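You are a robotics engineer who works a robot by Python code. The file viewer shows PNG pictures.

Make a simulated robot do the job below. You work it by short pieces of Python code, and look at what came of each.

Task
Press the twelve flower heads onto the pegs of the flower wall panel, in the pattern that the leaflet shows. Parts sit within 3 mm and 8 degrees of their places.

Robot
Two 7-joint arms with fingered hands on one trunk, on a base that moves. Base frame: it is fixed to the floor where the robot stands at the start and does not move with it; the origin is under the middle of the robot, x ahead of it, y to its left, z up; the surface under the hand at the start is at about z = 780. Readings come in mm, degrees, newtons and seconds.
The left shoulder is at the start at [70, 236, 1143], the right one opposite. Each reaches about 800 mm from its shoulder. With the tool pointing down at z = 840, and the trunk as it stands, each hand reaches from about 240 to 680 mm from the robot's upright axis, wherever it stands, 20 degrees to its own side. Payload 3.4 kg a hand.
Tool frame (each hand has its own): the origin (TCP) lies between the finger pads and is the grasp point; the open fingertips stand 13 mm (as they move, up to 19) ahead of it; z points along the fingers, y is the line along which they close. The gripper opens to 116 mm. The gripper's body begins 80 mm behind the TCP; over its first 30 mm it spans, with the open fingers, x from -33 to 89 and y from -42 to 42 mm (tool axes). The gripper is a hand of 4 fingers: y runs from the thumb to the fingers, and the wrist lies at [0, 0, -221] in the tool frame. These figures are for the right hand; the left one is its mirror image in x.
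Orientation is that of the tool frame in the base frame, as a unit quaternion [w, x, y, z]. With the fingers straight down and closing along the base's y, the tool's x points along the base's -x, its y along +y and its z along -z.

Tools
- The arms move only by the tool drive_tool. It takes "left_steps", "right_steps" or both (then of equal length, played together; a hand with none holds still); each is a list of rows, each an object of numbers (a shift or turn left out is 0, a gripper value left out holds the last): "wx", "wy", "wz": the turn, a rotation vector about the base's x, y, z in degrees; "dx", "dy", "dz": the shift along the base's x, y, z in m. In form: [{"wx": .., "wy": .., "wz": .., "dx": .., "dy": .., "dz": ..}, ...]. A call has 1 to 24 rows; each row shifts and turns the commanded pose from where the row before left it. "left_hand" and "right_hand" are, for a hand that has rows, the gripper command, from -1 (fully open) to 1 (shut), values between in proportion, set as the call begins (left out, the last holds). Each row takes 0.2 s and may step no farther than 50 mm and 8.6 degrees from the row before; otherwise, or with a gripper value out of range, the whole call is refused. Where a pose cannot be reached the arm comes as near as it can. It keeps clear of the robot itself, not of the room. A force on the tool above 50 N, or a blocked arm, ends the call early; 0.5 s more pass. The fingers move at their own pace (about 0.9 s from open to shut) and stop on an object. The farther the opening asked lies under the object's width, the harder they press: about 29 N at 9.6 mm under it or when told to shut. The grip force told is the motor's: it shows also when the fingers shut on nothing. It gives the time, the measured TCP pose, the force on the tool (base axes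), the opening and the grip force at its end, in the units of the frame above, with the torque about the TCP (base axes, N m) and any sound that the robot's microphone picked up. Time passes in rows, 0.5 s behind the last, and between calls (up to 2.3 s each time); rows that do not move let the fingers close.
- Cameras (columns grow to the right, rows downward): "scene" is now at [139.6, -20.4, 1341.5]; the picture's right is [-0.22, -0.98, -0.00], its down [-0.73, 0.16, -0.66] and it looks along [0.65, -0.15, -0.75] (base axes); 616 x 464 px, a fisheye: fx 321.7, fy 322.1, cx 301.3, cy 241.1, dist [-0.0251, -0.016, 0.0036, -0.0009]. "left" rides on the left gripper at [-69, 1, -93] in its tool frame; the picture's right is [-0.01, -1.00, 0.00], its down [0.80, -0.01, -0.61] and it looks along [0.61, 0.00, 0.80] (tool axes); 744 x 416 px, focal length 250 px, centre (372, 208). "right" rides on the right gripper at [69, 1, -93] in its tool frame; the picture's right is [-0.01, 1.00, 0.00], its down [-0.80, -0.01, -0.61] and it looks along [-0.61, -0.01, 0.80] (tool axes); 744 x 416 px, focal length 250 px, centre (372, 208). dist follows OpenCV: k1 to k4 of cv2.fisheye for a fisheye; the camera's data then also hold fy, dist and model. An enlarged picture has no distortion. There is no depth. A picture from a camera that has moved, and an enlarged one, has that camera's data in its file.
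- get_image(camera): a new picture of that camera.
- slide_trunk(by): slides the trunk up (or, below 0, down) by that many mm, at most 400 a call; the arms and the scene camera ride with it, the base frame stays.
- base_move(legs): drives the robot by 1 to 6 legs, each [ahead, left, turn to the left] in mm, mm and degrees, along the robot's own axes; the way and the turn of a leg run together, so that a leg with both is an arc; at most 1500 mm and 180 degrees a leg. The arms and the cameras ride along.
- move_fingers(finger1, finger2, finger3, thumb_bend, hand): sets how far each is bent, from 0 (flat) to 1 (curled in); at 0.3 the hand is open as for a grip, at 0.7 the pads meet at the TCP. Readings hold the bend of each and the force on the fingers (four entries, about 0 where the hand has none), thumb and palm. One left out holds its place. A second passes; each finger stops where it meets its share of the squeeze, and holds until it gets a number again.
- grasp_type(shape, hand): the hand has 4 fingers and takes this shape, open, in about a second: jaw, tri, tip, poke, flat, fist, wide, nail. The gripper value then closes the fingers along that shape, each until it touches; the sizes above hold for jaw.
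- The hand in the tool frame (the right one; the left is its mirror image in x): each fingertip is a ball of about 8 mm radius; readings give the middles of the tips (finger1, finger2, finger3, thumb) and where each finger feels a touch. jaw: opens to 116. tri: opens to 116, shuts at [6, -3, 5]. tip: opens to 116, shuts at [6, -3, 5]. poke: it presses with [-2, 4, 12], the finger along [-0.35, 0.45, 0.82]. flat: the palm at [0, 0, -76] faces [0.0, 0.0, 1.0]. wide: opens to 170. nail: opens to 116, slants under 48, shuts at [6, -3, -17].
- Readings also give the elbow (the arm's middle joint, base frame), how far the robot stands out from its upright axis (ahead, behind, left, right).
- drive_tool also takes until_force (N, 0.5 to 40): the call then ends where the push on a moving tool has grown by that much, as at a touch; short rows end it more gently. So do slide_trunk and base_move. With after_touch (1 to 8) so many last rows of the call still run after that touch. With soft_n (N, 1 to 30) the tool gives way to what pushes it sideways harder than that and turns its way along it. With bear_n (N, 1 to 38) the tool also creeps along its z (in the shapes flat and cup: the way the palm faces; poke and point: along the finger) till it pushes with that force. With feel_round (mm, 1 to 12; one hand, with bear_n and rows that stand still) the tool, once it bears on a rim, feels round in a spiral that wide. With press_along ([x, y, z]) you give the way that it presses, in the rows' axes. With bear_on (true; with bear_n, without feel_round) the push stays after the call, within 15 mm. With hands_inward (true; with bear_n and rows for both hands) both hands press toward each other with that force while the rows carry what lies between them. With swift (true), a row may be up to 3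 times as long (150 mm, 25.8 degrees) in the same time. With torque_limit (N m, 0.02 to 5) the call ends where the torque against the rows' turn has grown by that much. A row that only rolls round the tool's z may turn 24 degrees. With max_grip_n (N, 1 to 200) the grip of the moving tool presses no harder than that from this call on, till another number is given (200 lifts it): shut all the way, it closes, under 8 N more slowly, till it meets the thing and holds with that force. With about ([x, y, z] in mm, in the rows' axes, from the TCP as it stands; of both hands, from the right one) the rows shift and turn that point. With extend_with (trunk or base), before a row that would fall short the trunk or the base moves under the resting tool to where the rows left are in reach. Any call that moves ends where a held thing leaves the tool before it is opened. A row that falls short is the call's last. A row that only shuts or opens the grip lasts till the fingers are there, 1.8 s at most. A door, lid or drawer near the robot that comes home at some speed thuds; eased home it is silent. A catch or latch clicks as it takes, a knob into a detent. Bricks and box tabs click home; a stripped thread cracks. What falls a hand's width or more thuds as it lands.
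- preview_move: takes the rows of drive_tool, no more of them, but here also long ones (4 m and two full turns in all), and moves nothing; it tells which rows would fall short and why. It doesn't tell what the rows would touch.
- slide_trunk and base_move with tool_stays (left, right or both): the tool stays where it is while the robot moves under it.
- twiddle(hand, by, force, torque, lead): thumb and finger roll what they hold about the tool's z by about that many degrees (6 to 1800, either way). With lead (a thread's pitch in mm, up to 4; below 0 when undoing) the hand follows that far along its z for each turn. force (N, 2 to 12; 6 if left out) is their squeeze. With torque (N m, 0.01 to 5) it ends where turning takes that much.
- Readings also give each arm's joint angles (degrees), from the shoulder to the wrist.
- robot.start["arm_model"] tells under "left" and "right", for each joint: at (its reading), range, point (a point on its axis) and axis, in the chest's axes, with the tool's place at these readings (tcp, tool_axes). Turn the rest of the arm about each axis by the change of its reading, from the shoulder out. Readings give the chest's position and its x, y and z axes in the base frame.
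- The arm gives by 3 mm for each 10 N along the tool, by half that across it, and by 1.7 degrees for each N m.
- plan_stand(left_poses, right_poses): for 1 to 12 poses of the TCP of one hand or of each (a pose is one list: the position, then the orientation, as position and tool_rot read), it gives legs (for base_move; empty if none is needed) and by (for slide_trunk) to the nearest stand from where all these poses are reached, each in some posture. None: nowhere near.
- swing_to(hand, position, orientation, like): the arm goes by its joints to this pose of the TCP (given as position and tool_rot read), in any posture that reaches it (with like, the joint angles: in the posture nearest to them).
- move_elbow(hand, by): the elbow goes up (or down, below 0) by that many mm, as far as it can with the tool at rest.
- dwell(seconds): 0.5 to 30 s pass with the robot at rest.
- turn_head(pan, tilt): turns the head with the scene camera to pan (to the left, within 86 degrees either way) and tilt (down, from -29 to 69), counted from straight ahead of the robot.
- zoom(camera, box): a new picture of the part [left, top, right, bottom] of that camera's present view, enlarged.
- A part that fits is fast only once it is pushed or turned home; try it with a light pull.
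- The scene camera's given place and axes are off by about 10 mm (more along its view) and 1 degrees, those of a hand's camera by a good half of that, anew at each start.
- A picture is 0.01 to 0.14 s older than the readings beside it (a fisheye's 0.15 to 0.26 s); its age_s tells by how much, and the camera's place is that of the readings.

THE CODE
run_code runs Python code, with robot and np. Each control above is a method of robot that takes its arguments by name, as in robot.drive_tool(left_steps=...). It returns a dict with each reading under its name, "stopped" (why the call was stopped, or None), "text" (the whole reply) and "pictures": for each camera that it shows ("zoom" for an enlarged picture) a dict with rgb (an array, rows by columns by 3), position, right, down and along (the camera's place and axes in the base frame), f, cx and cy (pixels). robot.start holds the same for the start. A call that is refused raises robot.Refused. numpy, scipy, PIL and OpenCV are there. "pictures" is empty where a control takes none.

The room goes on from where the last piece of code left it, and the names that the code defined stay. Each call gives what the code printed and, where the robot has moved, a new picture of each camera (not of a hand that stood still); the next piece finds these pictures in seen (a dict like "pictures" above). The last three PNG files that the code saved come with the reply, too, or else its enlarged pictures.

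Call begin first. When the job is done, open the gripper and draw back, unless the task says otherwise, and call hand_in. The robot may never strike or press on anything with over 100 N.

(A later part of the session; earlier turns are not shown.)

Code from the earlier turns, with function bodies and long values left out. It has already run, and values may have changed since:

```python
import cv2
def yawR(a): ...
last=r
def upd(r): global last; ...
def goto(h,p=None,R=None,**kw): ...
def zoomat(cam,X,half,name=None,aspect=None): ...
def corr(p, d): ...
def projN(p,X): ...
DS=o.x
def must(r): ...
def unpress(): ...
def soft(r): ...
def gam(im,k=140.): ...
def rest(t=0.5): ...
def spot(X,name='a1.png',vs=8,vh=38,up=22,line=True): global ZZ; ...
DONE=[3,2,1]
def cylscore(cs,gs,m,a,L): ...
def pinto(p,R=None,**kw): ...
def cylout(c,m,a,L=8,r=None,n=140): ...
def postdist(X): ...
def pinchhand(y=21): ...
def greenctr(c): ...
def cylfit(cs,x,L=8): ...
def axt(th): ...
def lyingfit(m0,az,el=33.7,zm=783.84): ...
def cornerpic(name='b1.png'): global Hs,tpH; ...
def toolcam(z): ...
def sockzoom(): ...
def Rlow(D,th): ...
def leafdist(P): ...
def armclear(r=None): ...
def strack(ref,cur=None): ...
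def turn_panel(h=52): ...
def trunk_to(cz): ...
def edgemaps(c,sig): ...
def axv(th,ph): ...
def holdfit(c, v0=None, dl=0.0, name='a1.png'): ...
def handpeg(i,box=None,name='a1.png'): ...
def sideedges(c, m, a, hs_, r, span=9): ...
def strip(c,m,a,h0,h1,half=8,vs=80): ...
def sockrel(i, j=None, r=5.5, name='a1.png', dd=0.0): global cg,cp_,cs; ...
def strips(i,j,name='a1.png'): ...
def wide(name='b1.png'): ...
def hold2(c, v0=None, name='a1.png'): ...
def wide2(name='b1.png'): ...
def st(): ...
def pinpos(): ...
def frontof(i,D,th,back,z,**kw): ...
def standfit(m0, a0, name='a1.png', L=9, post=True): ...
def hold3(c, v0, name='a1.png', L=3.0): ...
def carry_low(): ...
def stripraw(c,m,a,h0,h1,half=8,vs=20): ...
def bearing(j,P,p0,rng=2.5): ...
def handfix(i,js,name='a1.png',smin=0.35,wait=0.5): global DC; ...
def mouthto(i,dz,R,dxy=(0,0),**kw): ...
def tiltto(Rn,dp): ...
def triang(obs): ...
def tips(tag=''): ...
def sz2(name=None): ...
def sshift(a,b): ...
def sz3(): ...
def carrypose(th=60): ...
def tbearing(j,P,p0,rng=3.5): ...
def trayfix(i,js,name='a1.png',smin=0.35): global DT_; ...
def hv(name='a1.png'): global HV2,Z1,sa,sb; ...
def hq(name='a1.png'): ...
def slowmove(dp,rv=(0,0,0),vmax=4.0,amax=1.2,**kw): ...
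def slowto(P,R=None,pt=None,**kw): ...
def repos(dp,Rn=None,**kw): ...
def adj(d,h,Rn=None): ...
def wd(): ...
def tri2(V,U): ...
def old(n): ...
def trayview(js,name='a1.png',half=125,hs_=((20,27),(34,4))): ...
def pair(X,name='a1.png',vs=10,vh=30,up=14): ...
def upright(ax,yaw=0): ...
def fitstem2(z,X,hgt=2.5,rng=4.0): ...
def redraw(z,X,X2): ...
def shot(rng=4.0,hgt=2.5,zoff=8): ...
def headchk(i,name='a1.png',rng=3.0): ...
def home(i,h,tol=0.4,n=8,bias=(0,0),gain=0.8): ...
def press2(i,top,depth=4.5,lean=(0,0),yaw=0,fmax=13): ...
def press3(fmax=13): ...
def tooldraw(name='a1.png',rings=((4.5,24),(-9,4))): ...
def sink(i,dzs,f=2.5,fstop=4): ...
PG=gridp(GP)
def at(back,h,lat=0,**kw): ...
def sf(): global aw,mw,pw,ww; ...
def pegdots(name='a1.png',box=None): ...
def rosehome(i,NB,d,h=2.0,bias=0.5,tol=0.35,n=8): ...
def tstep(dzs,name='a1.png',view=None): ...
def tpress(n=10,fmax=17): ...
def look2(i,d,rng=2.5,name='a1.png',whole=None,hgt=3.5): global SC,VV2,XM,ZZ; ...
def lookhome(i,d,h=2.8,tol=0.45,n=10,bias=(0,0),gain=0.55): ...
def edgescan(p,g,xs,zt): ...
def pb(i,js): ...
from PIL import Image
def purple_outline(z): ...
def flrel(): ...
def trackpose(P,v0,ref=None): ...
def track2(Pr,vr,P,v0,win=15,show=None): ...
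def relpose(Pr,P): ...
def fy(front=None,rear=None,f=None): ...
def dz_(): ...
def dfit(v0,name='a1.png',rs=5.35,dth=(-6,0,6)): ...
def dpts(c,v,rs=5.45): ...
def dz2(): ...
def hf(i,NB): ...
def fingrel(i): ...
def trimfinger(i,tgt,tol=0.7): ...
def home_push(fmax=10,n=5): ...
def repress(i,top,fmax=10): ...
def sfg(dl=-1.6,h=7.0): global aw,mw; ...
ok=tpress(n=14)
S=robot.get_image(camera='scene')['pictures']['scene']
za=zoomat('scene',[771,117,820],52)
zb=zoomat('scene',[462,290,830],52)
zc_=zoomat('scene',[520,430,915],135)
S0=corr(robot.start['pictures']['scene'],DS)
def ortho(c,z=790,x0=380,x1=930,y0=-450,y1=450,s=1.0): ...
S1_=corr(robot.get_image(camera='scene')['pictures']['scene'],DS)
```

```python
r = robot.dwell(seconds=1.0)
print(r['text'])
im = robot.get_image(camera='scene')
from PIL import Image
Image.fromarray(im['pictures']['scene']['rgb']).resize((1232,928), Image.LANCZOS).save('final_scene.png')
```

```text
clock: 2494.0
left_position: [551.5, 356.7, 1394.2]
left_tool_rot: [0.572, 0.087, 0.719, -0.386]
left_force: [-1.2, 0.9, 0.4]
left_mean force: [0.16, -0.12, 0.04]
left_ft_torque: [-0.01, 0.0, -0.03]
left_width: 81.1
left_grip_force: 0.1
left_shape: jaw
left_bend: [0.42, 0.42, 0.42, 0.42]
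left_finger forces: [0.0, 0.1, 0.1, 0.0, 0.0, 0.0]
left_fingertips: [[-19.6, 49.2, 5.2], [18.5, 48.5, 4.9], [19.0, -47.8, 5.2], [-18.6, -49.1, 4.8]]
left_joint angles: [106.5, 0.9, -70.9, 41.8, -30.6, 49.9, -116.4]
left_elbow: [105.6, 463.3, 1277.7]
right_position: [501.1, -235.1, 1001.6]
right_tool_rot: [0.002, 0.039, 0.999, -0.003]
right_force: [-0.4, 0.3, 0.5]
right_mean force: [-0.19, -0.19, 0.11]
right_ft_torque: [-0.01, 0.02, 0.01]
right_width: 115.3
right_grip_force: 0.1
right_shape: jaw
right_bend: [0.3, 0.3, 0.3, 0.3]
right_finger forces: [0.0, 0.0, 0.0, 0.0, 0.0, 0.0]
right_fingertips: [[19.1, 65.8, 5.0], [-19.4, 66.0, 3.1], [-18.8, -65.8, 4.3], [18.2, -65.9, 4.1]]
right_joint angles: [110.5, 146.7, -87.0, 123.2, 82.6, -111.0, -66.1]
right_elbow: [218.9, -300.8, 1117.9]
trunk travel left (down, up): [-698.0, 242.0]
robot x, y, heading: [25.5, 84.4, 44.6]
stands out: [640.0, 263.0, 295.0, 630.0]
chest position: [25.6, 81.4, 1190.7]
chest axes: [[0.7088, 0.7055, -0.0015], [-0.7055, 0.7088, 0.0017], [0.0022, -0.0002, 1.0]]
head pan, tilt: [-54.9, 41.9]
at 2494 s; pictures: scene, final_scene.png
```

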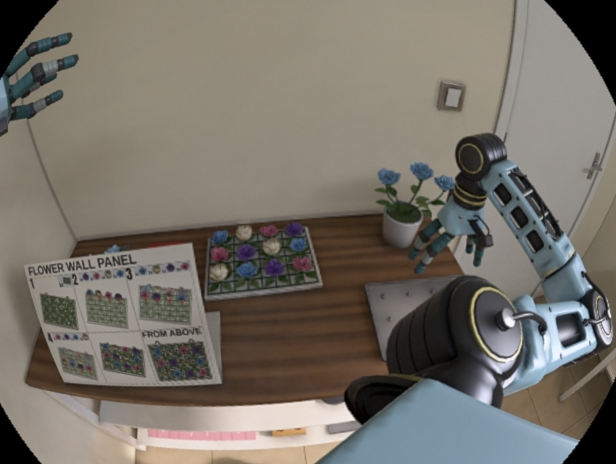

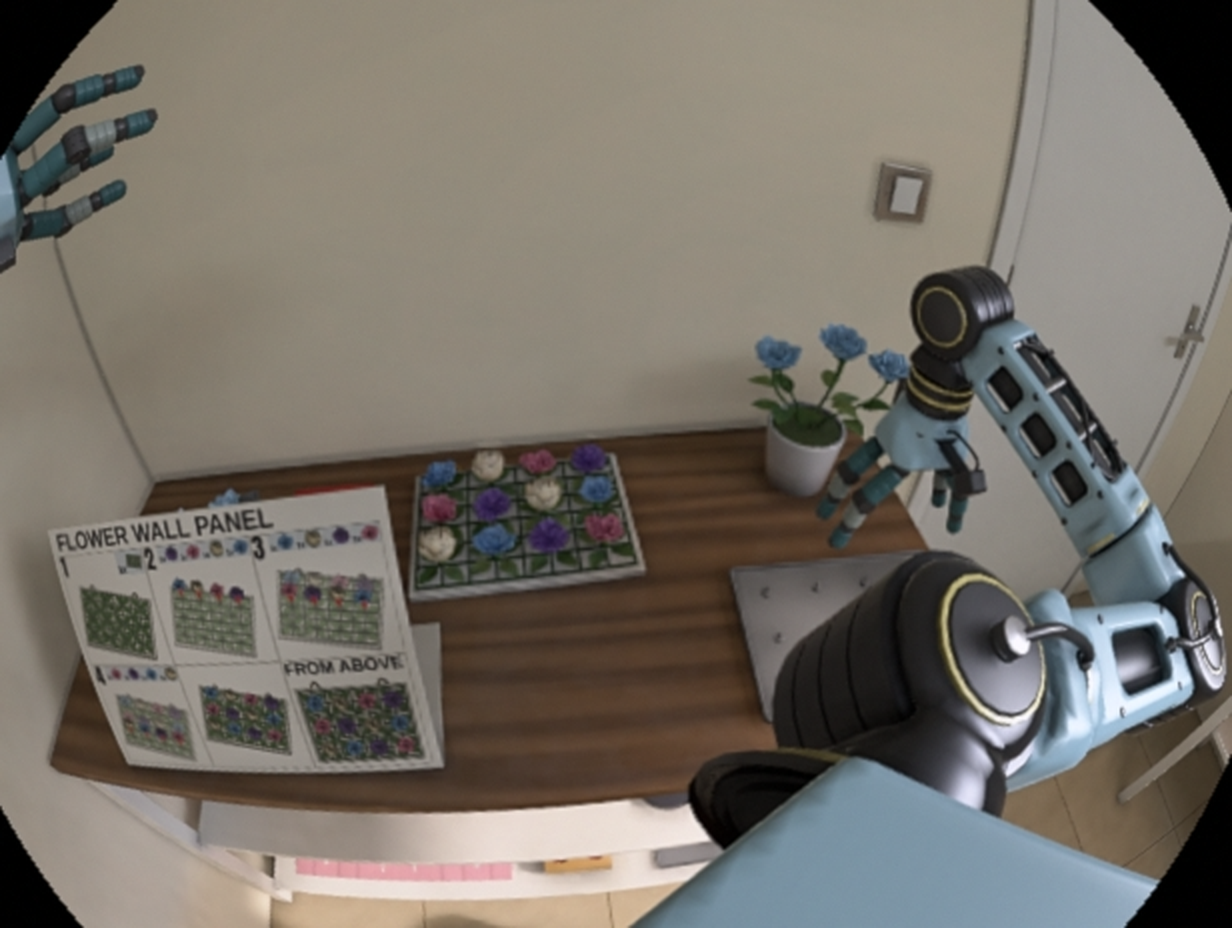

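```python
r = robot.drive_tool(left_steps=[{"dx":0}]*3, left_hand=-1)
print(r['stopped'], r['left_width'], r['right_width'])
z1 = robot.zoom(camera='scene', box=[195,210,335,310])
z2 = robot.zoom(camera='scene', box=[135,320,225,390])
Image.fromarray(z1['pictures']['zoom']['rgb']).save('z1.png')
Image.fromarray(z2['pictures']['zoom']['rgb']).save('z2.png')
```

```text
None 116.2 115.3
at 2495 s; pictures: scene, left, z1.png, z2.png
```

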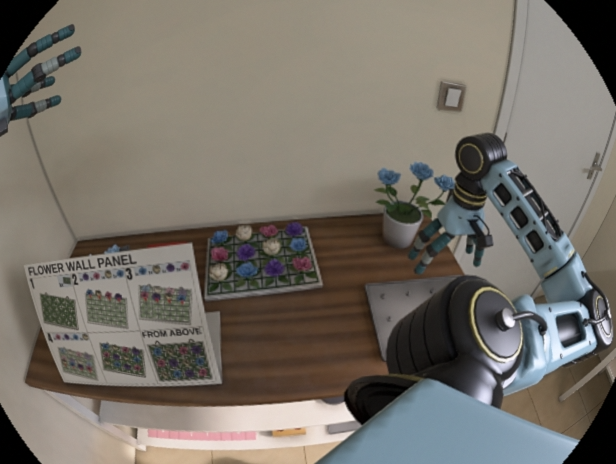

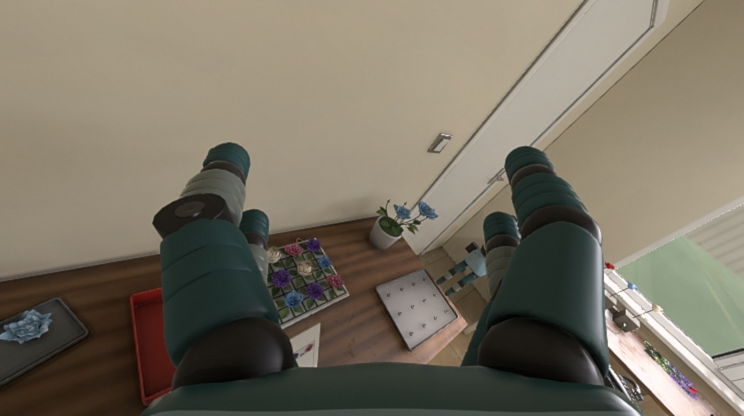

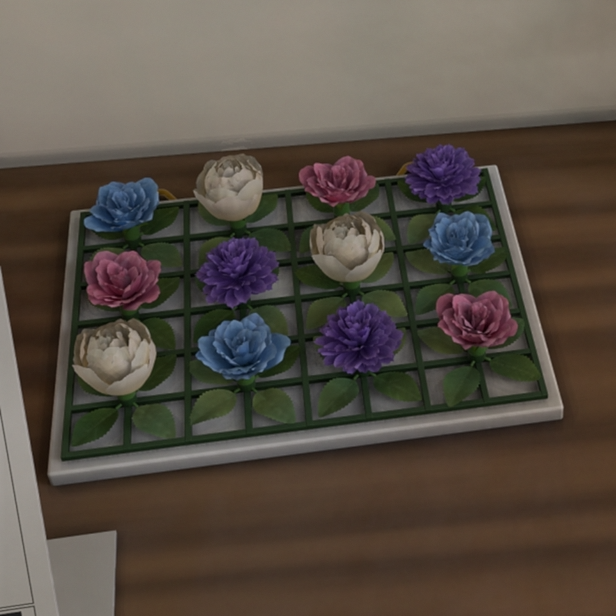

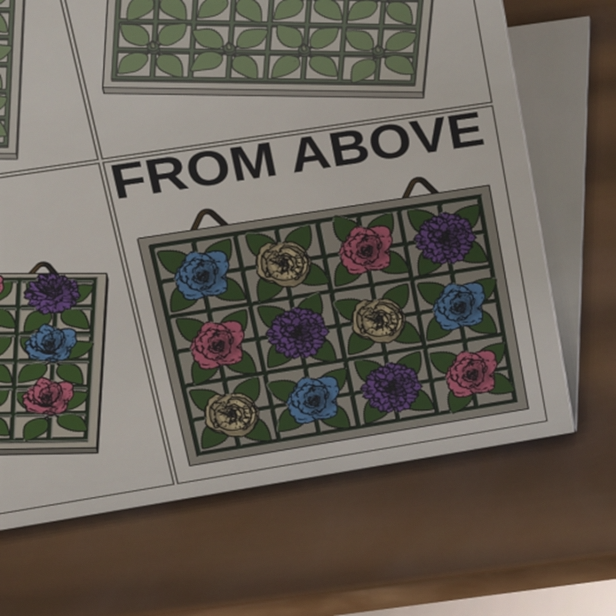

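Request:
hand_in()

```text
Handed in.
```

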